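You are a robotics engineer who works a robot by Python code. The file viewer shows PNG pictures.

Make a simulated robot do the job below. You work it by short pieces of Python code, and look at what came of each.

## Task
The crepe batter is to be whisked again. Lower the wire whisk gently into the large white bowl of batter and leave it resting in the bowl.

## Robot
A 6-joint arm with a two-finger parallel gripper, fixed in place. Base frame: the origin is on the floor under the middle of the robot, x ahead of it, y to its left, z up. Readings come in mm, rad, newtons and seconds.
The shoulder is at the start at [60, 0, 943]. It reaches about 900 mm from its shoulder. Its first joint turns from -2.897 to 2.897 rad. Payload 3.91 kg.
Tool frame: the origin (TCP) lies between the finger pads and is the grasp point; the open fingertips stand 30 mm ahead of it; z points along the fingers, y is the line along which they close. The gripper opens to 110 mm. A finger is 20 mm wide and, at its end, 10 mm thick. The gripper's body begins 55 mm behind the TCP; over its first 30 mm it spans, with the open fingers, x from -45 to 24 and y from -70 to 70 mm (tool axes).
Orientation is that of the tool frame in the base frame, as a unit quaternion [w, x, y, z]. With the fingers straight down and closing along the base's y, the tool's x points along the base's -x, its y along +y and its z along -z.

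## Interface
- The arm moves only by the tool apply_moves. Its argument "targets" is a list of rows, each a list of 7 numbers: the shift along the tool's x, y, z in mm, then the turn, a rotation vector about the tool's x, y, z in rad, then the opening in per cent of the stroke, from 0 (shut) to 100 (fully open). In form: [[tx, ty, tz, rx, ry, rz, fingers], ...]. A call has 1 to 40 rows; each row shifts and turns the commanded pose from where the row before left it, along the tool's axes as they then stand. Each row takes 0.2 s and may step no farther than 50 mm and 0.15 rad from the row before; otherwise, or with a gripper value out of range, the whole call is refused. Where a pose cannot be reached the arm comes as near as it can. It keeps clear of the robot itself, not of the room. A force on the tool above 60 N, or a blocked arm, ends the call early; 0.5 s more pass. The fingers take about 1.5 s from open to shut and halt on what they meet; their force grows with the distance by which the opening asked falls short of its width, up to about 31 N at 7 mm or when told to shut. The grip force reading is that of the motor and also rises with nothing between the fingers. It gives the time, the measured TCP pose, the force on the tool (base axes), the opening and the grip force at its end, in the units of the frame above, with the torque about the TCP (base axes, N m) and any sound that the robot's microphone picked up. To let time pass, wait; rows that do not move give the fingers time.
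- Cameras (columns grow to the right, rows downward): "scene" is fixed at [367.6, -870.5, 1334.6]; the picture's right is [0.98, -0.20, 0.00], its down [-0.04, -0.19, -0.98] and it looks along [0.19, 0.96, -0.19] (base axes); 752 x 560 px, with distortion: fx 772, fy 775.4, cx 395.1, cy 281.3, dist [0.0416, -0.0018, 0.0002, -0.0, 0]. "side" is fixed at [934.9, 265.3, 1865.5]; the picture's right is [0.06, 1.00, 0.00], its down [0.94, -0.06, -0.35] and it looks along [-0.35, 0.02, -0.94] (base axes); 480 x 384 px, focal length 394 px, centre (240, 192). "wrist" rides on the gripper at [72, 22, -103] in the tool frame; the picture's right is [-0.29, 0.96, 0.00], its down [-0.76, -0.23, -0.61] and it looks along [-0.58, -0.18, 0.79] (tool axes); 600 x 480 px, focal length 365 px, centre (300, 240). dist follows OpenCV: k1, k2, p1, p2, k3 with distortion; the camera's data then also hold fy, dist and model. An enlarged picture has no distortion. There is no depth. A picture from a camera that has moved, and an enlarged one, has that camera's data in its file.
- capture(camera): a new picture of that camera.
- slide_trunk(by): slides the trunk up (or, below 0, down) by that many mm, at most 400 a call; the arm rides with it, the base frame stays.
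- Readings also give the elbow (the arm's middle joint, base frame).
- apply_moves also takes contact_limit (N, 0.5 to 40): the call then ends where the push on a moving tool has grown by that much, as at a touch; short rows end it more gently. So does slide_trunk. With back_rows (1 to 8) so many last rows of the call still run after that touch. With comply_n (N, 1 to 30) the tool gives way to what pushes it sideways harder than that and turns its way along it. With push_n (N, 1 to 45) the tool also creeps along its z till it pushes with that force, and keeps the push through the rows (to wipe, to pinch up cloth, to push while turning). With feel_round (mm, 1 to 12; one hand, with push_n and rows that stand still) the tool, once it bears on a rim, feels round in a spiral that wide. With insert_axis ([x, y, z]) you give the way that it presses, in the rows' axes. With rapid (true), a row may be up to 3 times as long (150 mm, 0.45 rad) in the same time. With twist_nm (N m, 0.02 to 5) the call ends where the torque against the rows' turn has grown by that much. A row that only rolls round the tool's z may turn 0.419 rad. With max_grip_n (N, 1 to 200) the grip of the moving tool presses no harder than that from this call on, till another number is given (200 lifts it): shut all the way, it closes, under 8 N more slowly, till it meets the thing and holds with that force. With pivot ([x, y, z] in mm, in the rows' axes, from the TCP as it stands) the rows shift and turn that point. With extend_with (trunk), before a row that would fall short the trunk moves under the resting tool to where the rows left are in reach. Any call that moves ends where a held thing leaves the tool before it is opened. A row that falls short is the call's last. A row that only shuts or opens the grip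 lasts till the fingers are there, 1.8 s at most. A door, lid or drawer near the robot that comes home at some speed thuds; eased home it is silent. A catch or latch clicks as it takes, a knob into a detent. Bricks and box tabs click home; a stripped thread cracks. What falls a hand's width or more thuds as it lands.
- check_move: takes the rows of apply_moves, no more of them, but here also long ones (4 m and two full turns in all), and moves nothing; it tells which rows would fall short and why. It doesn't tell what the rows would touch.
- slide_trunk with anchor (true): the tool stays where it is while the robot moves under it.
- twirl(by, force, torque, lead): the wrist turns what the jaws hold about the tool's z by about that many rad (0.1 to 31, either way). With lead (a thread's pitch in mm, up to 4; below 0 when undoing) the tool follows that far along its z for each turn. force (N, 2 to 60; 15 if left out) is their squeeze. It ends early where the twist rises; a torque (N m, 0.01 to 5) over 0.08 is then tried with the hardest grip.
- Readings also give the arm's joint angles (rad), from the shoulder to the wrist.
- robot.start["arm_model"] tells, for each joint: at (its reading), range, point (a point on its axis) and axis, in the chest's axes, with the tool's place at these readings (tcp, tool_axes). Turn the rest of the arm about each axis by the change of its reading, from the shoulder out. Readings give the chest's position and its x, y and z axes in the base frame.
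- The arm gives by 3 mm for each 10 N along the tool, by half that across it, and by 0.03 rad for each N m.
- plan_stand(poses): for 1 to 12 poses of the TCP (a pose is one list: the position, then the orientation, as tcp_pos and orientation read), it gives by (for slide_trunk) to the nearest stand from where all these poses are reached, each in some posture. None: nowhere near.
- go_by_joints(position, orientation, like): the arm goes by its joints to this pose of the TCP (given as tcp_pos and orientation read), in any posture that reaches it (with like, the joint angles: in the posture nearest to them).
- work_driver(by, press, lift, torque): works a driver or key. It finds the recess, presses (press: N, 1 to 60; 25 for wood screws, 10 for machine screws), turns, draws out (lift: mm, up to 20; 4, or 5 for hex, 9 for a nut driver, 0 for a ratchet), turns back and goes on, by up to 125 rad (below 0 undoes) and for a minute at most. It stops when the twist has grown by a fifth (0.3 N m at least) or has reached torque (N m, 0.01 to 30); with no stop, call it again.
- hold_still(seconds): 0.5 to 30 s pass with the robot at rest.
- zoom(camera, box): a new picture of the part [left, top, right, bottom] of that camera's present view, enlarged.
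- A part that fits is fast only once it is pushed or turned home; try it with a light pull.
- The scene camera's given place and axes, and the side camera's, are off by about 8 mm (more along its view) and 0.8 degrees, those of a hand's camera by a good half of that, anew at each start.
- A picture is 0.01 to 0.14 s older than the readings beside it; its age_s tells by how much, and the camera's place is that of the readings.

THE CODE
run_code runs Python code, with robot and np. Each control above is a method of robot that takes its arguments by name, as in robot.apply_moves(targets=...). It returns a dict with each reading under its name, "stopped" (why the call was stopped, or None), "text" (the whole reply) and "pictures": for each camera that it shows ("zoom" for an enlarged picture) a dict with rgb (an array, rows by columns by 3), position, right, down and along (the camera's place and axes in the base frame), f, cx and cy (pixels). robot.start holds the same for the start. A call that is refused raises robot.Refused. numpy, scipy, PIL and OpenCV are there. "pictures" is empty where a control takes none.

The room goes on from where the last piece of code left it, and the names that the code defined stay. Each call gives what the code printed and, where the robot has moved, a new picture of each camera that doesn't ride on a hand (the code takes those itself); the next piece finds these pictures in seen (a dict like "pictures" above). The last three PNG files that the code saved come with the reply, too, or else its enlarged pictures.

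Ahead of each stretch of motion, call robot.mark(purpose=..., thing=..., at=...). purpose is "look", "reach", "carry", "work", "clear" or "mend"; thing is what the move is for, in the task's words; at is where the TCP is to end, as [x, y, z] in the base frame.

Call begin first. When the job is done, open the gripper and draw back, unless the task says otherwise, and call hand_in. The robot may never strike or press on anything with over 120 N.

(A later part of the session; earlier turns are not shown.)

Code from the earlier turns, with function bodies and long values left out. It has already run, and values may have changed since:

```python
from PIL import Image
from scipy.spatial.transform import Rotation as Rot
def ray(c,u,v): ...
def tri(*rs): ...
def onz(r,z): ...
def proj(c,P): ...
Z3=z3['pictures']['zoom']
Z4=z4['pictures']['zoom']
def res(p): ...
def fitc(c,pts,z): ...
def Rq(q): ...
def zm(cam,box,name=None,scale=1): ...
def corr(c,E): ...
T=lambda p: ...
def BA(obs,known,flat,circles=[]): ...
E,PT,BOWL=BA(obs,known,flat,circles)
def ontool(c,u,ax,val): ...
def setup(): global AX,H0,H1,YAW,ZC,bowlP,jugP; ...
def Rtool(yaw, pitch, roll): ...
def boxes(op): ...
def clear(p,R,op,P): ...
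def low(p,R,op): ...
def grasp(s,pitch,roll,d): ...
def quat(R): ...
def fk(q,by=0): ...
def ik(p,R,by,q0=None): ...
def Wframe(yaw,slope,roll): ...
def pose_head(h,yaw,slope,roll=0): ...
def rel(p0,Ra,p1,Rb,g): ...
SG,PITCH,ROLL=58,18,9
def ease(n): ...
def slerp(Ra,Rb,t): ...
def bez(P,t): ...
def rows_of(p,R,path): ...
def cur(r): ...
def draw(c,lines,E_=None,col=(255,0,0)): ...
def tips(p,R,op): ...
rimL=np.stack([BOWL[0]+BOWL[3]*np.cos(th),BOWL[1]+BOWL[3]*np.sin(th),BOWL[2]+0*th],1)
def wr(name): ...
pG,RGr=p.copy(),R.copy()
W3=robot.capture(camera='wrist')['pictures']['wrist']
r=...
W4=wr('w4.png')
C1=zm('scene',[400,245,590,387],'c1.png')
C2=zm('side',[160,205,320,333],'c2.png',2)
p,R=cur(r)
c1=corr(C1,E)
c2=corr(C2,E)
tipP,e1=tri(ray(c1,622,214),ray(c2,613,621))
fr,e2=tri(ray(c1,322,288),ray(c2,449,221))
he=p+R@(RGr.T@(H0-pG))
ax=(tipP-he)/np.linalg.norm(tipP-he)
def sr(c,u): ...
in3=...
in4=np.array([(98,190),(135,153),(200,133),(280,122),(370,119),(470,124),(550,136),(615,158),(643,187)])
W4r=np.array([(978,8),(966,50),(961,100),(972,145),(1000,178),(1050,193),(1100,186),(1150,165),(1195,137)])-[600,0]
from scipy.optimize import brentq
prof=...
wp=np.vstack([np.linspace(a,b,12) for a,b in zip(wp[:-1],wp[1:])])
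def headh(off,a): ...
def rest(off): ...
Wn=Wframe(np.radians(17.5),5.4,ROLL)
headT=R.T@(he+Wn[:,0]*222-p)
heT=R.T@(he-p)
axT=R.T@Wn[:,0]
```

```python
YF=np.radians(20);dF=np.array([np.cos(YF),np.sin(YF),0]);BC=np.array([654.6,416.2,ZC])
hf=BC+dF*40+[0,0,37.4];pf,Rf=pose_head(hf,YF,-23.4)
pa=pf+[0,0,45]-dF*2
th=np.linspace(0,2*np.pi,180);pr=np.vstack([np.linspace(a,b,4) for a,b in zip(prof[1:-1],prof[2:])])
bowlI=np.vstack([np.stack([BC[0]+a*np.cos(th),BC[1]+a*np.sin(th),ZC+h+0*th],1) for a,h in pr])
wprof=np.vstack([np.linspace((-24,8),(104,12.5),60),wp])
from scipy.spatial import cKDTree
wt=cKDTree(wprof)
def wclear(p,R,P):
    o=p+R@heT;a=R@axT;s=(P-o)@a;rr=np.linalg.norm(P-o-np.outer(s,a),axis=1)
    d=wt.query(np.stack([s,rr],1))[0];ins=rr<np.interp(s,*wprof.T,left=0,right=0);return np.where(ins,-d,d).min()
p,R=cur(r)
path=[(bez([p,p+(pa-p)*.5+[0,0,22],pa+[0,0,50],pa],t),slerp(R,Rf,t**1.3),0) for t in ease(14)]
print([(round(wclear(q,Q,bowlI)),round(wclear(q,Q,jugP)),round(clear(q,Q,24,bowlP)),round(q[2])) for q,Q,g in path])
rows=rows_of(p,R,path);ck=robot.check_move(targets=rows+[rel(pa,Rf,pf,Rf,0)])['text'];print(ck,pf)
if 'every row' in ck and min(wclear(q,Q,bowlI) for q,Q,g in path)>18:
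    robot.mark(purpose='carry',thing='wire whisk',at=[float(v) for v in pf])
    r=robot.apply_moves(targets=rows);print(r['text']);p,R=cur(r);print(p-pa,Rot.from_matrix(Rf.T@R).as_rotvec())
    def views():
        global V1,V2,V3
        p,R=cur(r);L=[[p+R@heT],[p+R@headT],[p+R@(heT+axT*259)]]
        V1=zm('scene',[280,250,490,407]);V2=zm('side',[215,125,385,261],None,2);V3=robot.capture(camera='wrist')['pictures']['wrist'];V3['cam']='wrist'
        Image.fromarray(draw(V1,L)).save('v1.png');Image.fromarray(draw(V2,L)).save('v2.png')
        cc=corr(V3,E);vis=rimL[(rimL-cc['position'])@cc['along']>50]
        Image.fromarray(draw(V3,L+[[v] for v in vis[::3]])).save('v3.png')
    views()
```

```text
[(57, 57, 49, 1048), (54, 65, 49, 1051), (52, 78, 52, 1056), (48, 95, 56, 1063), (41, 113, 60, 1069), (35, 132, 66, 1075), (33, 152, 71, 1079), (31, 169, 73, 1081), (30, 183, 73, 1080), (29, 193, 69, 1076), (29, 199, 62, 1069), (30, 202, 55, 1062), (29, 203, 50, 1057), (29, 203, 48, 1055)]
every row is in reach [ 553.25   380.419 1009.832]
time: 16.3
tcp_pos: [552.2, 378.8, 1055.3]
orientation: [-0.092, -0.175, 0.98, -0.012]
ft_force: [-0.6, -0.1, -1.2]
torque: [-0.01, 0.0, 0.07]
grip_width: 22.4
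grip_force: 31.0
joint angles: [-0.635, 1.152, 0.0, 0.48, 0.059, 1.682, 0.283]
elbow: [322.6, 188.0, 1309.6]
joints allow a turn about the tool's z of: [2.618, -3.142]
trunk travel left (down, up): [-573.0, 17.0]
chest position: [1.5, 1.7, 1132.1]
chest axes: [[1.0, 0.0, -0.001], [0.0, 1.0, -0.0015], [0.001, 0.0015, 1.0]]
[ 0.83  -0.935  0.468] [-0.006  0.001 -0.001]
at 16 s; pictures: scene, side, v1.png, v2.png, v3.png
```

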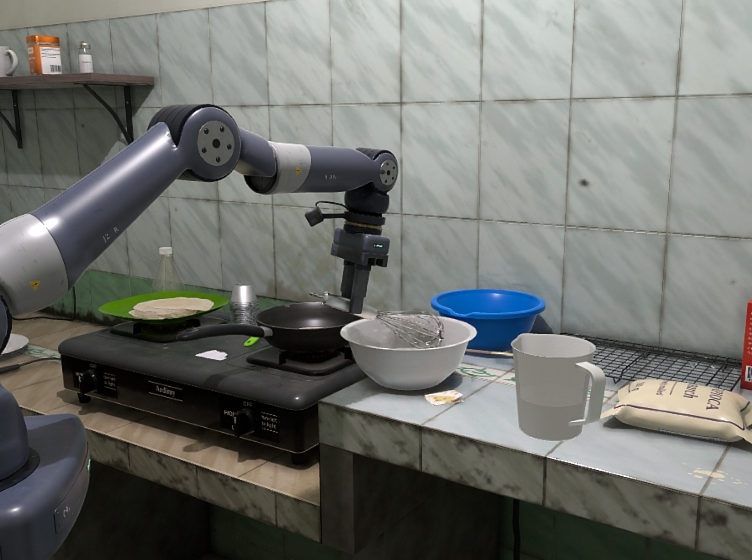

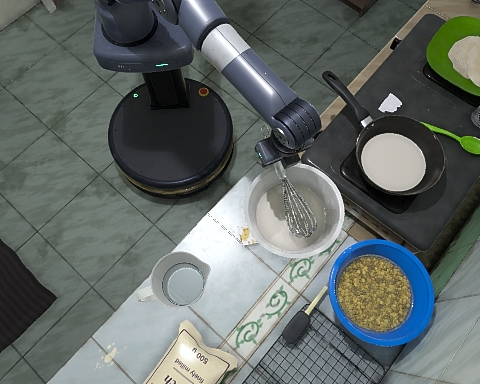

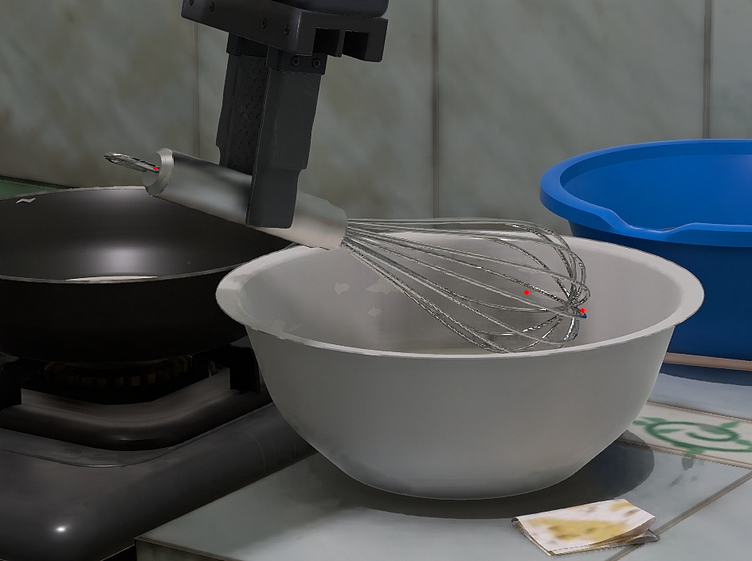

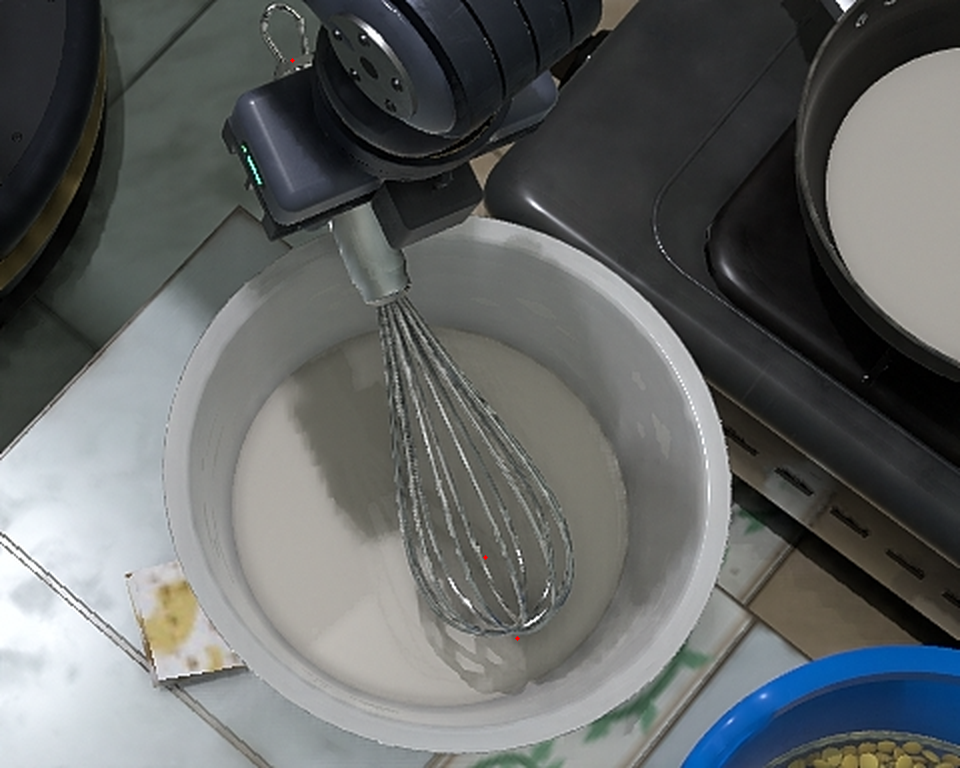

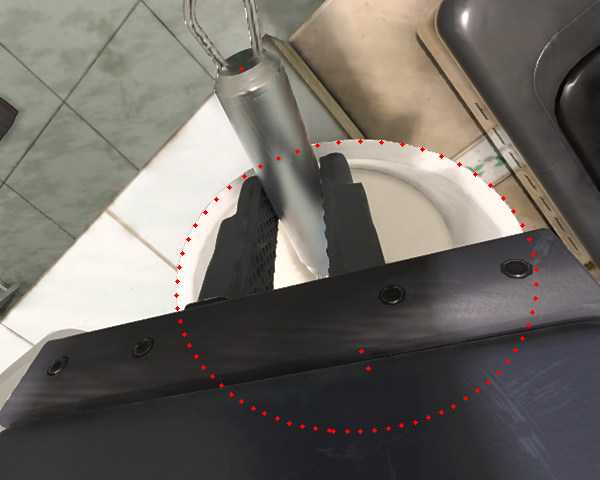

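```python
p,R=cur(r)
robot.mark(purpose='carry',thing='wire whisk',at=[float(v) for v in pf])
dz=np.cumsum([2,3,4,4,4,4,4,4,3,3,2,2,1.5,1.5,1,1,1,1,1,1,1,1])
tot=p[2]-pf[2]
path=[(np.r_[p[:2]+(pf[:2]+dF[:2]-p[:2])*min(1,d/35),p[2]-d],slerp(R,Rf,min(1,d/35)),0) for d in dz]
r=robot.apply_moves(targets=rows_of(p,R,path),contact_limit=2.0);print(r['text'])
p,R=cur(r);print(p-pf,Rot.from_matrix(Rf.T@R).as_rotvec(),wclear(p,R,bowlI[bowlI[:,2]>965]),(p+R@headT)[2]-ZC)
views()
```

```text
time: 20.1
tcp_pos: [552.6, 379.7, 1011.9]
orientation: [-0.093, -0.175, 0.98, -0.017]
ft_force: [-1.7, -0.1, 0.4]
torque: [-0.03, -0.08, -0.1]
grip_width: 22.4
grip_force: 31.2
joint angles: [-0.639, 1.206, 0.0, 0.504, 0.052, 1.613, 0.283]
elbow: [324.9, 196.5, 1289.5]
joints allow a turn about the tool's z of: [2.618, -3.142]
trunk travel left (down, up): [-573.0, 17.0]
chest position: [1.3, 1.5, 1132.1]
chest axes: [[1.0, 0.0, -0.0009], [0.0, 1.0, -0.0014], [0.0009, 0.0014, 1.0]]
stopped in row 16: the force on the tool changed by as much as was asked; the commanded pose now lies on the row's line, as far along as the tool got
[-0.65  -0.719  2.068] [0.004 0.004 0.   ] 3.2930937270463527 38.82105297262194
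at 20 s; pictures: scene, side, v1.png, v2.png, v3.png
```

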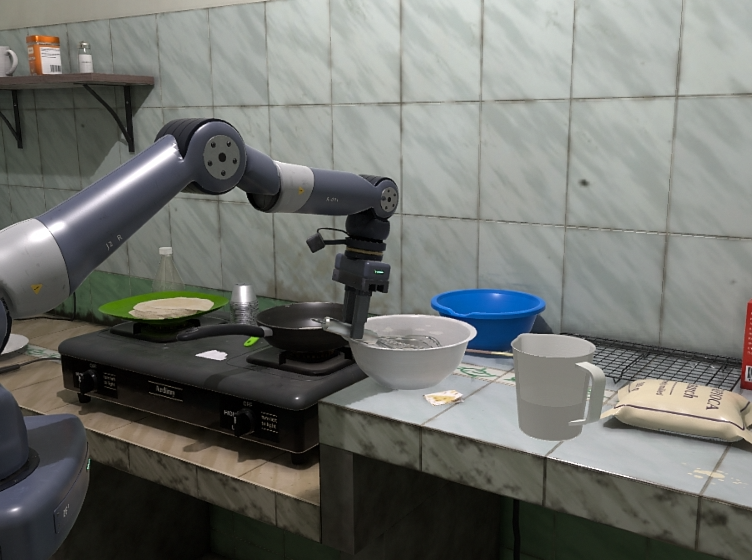

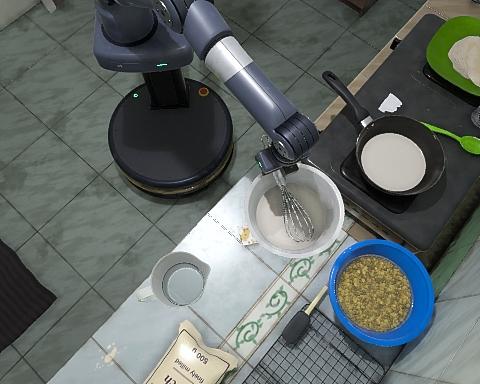

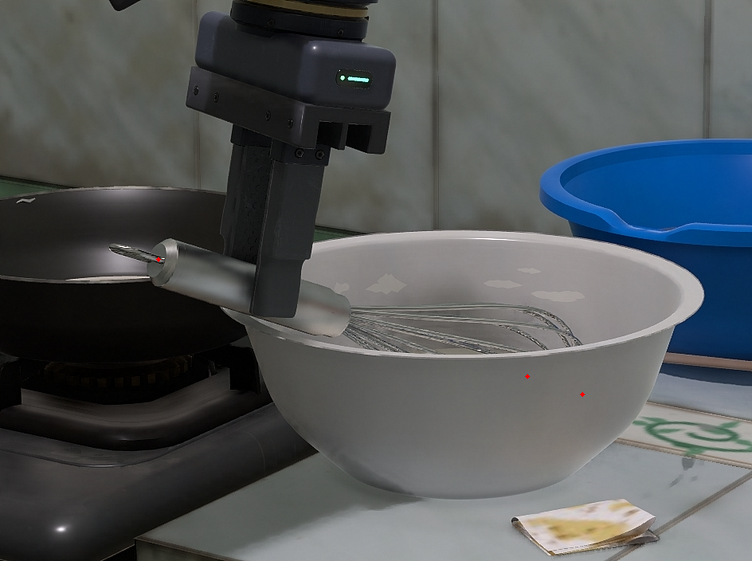

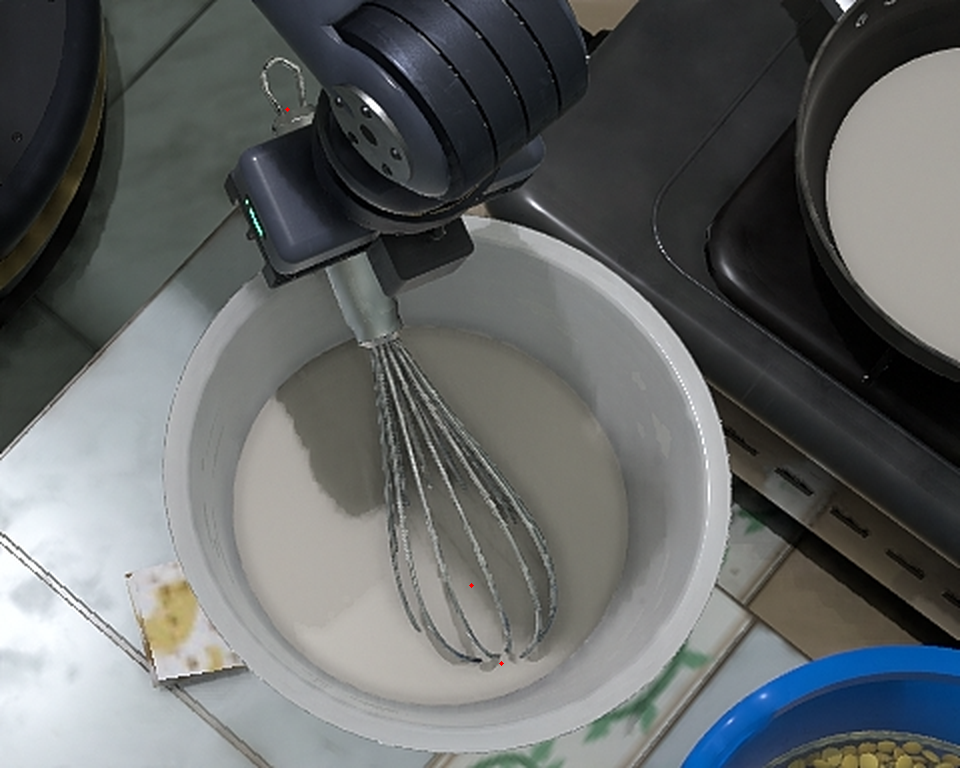

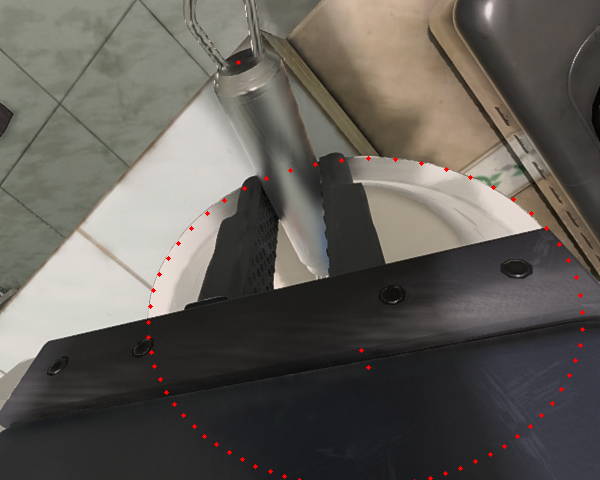

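```python
p,R=cur(r);hc=p+R@headT;nF=np.cross([0,0,1],dF)
path=[]
for a in np.radians([.3,.6,.9,1.15,1.4,1.65]):
    M=Rot.from_rotvec(-nF*a).as_matrix();path.append((hc+M@(p-hc)-dF*a*20,M@R,0))
print([q for q,_,_ in path][-1]-p)
robot.mark(purpose='carry',thing='wire whisk',at=[float(v) for v in path[3][0]])
r=robot.apply_moves(targets=rows_of(p,R,path),contact_limit=2.0);print(r['text'])
p,R=cur(r);print(wclear(p,R,bowlI[bowlI[:,2]>965]),(p+R@headT)[2]-ZC,[round(clear(p,R,o,bowlI),1) for o in (22,30,40,50)])
views();V4=zm('scene',[300,290,425,383],'v1.png')
```

```text
[-2.847 -1.036 -4.272]
time: 21.4
tcp_pos: [553.8, 380.3, 1011.8]
orientation: [-0.084, -0.175, 0.981, -0.016]
ft_force: [0.9, -0.1, 0.7]
torque: [-0.01, -0.06, -0.03]
grip_width: 22.4
grip_force: 30.7
joint angles: [-0.641, 1.189, 0.0, 0.539, 0.045, 1.578, 0.284]
elbow: [322.9, 197.6, 1297.5]
joints allow a turn about the tool's z of: [2.618, -3.142]
trunk travel left (down, up): [-573.0, 17.0]
chest position: [1.5, 1.6, 1132.0]
chest axes: [[1.0, 0.0, -0.0011], [0.0, 1.0, -0.0014], [0.0011, 0.0014, 1.0]]
stopped in row 4: the force on the tool changed by as much as was asked; the commanded pose now lies on the row's line, as far along as the tool got
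4.065470002201082 41.41090480866433 [np.float64(7.3), np.float64(7.2), np.float64(6.9), np.float64(6.7)]
at 21 s; pictures: scene, side, v2.png, v3.png, v1.png
```

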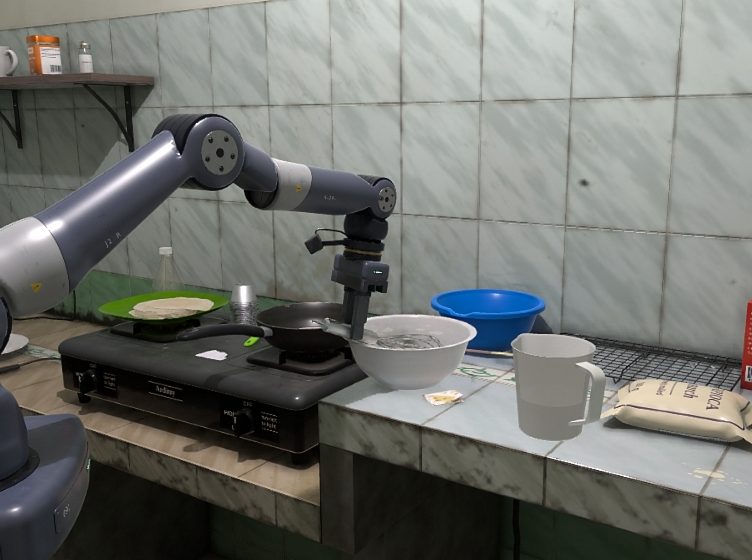

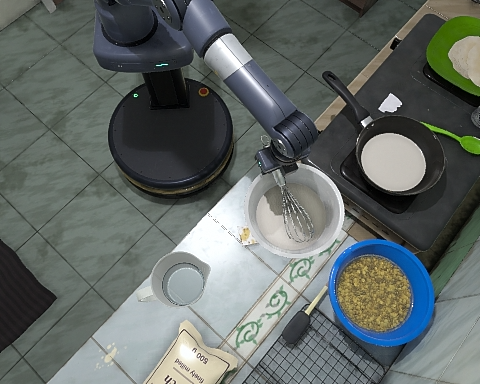

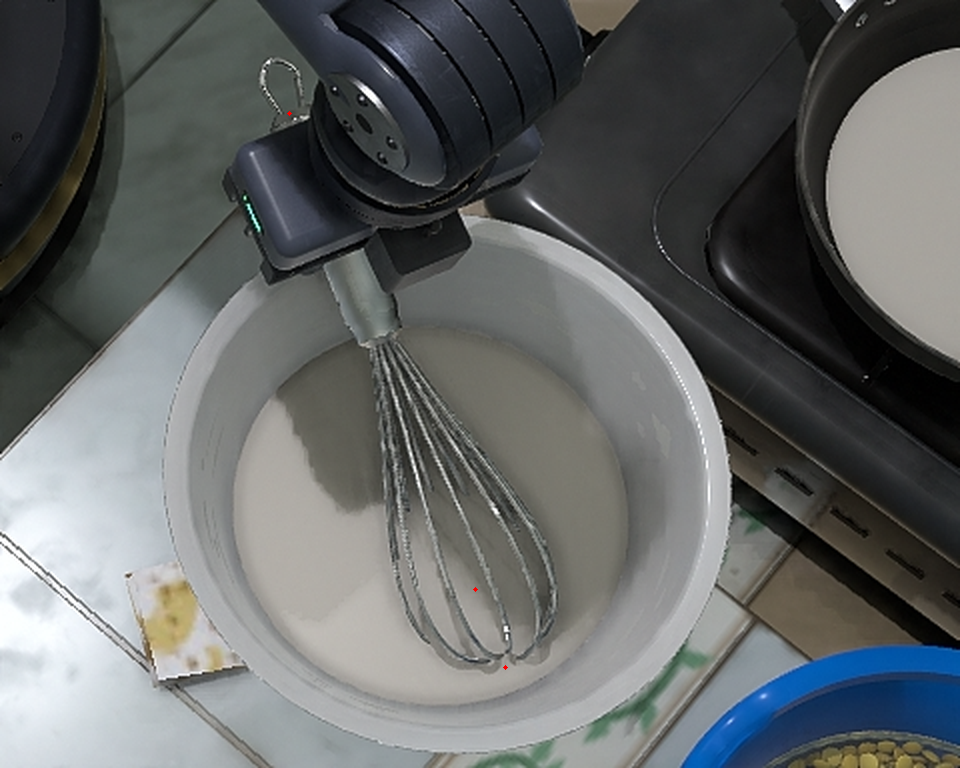

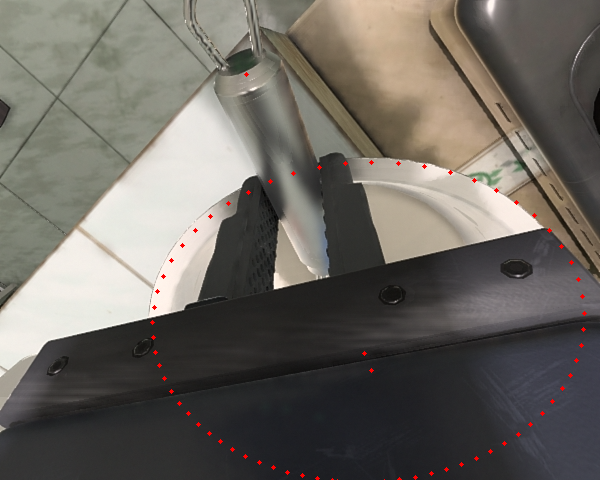

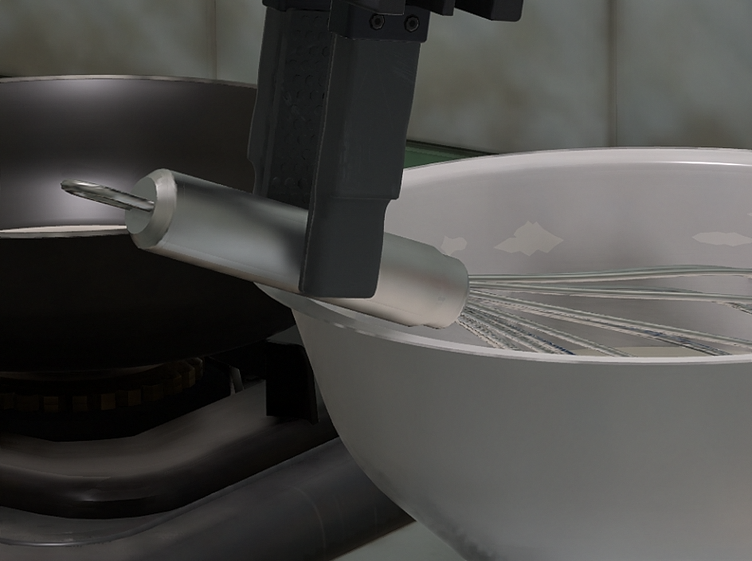

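```python
c4=corr(V4,E);c2=corr(V2,E)
a_,e1=tri(ray(c4,139,206),ray(c2,290,113));b_,e2=tri(ray(c4,458,291),ray(c2,381,343))
ax=(b_-a_)/np.linalg.norm(b_-a_);he=a_
print(a_,e1,b_,e2,np.degrees(np.arcsin(ax[2])),np.degrees(np.arctan2(ax[1],ax[0])))
print([sr(c4,u) for u in [(200,178),(190,263),(250,281),(290,205),(400,236),(390,320),(330,304)]])
P=bowlI[bowlI[:,2]>965];s=(P-a_)@ax;rr=np.linalg.norm(P-a_-np.outer(s,ax),axis=1);i=rr.argmin();print('rim to axis',rr[i],s[i],'head',a_+ax*222-BC)
print(fk(r['joint angles'],190)[0],fk([-0.639, 1.206, 0.0, 0.504, 0.052, 1.613, 0.283],190)[0])
```

```text
[ 499.35   361.066 1010.486] [0.9, 0.9] [593.147 394.709 971.624] [0.5, 0.5] -21.305349832308423 19.73167875767216
[(15.1, 11.9), (19.0, -11.3), (39.0, -12.0), (45.1, 11.2), (82.6, 10.9), (86.6, -12.8), (66.0, -12.6)]
rim to axis 14.18190136539019 65.36954844327838 head [39.434 14.695 44.088]
[ 551.981  378.175 1011.801] [ 552.474  378.769 1012.795]
at 21 s; pictures: none, as the robot has not moved
```

```python
p,R=cur(r);pe=p+np.array([-55,-38,150])
robot.mark(purpose='clear',thing='wire whisk',at=[float(v) for v in pe])
r=robot.apply_moves(targets=[[0,0,0,0,0,0,24],[0,0,0,0,0,0,42]]);print(r['text'])
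c=robot.capture(camera='wrist')['pictures']['wrist']
path=[(bez([p,p-R[:,2]*85,pe],t),R,min(100,42+8*(i+1))) for i,t in enumerate(ease(9))]
r=robot.apply_moves(targets=rows_of(p,R,path));print(r['text'])
F1=zm('scene',[280,250,490,407],'f1.png');F2=zm('side',[215,125,385,261],'f2.png',2);F3=robot.capture(camera='wrist')['pictures']['wrist']
Image.fromarray(np.hstack([c['rgb'],F3['rgb']])).save('f3.png')
```

```text
time: 22.1
tcp_pos: [553.2, 380.0, 1010.8]
orientation: [-0.084, -0.176, 0.981, -0.013]
ft_force: [-0.3, -0.2, 0.3]
mean force: [0.15, -0.24, 0.32]
torque: [-0.02, 0.01, -0.01]
grip_width: 46.6
grip_force: 0.0
joint angles: [-0.639, 1.187, 0.0, 0.543, 0.051, 1.573, 0.281]
elbow: [320.7, 195.4, 1297.8]
joints allow a turn about the tool's z of: [2.618, -3.142]
trunk travel left (down, up): [-573.0, 17.0]
chest position: [1.5, 1.6, 1132.0]
chest axes: [[1.0, 0.0, -0.001], [0.0, 1.0, -0.0015], [0.001, 0.0015, 1.0]]
time: 24.5
tcp_pos: [497.6, 340.4, 1161.9]
orientation: [-0.082, -0.175, 0.981, -0.013]
ft_force: [-0.4, -0.2, -0.8]
torque: [-0.02, 0.01, -0.01]
grip_width: 110.1
grip_force: 0.1
joint angles: [-0.642, 0.834, 0.0, 0.749, 0.051, 1.717, 0.293]
elbow: [261.0, 149.9, 1399.5]
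joints allow a turn about the tool's z of: [2.618, -3.142]
trunk travel left (down, up): [-573.0, 17.0]
chest position: [1.3, 1.5, 1132.0]
chest axes: [[1.0, 0.0, -0.0008], [0.0, 1.0, -0.0013], [0.0008, 0.0013, 1.0]]
at 24 s; pictures: scene, side, f1.png, f2.png, f3.png
```

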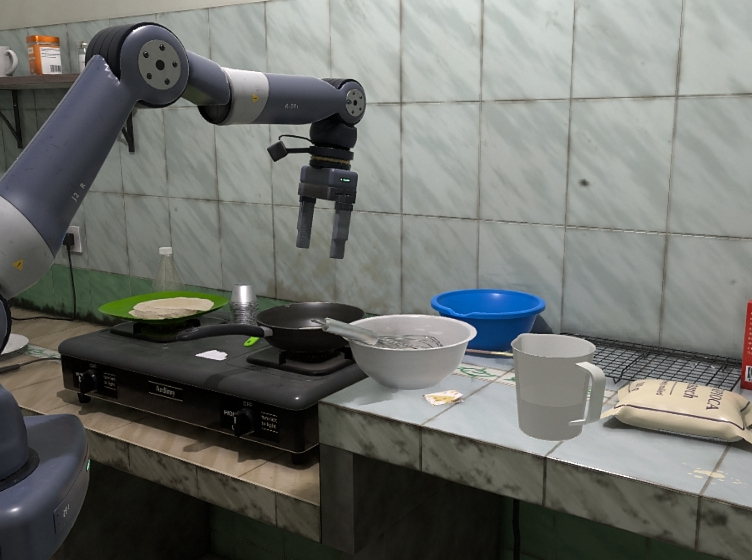

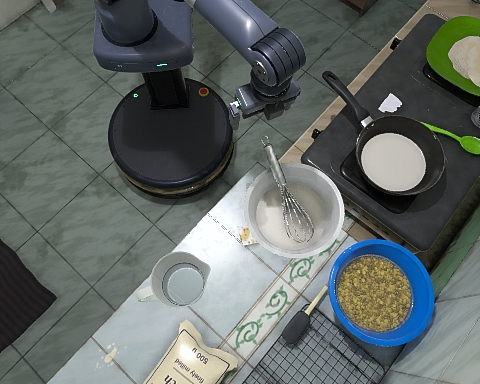

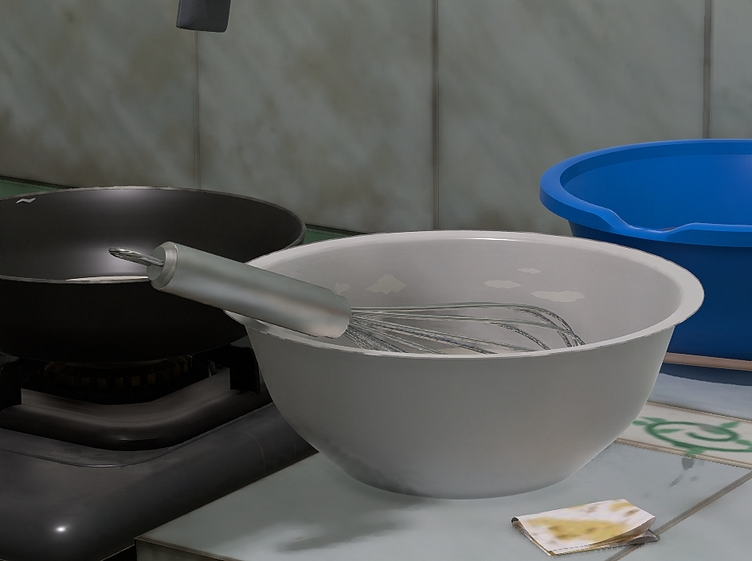

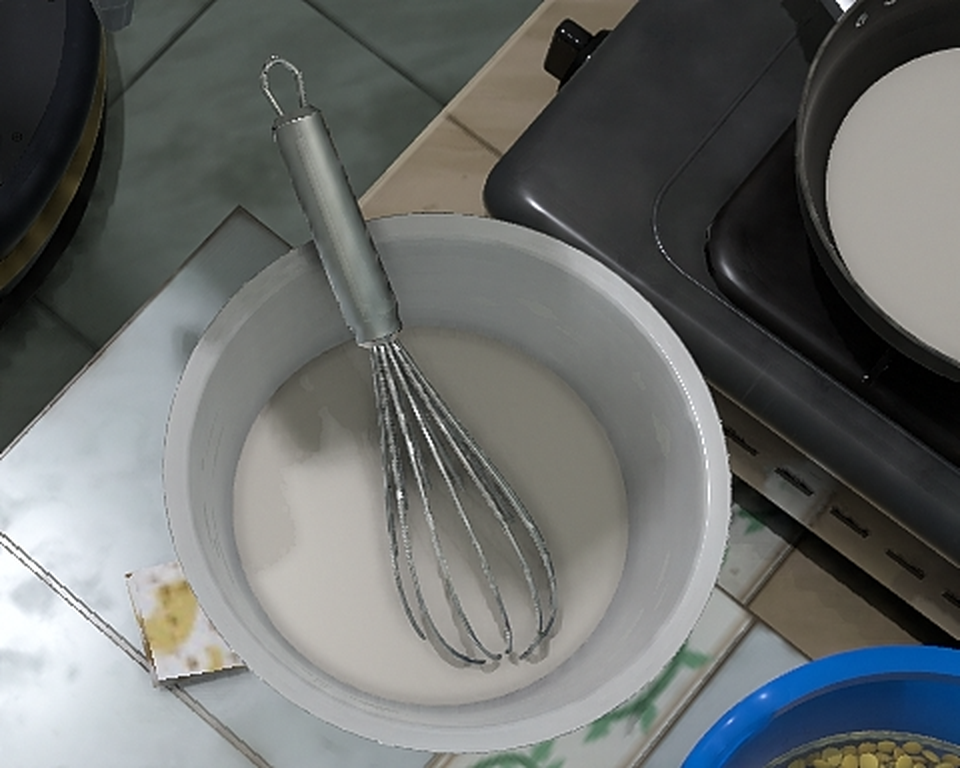

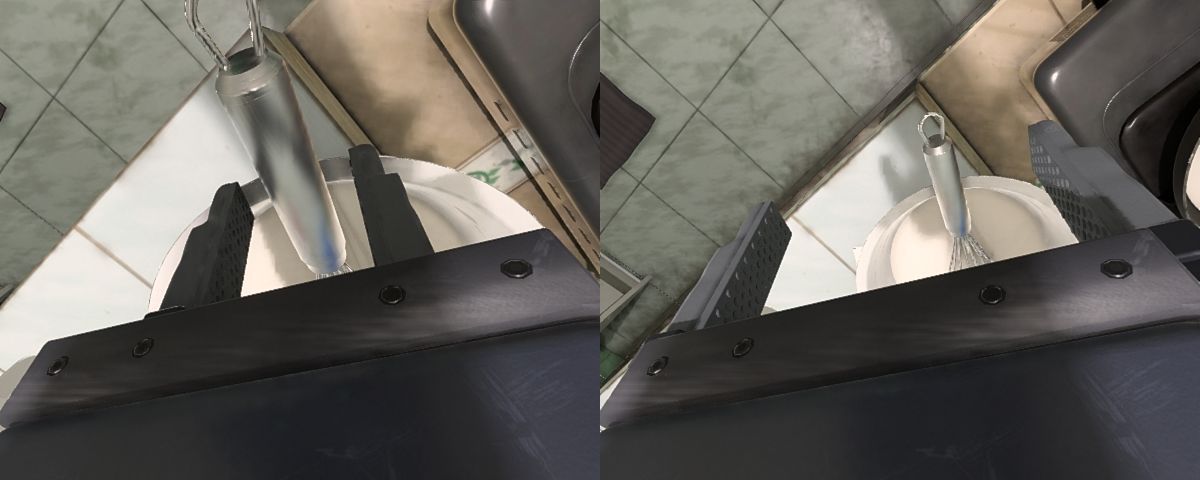

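Request:
hand_in()

```text
Handed in.
```

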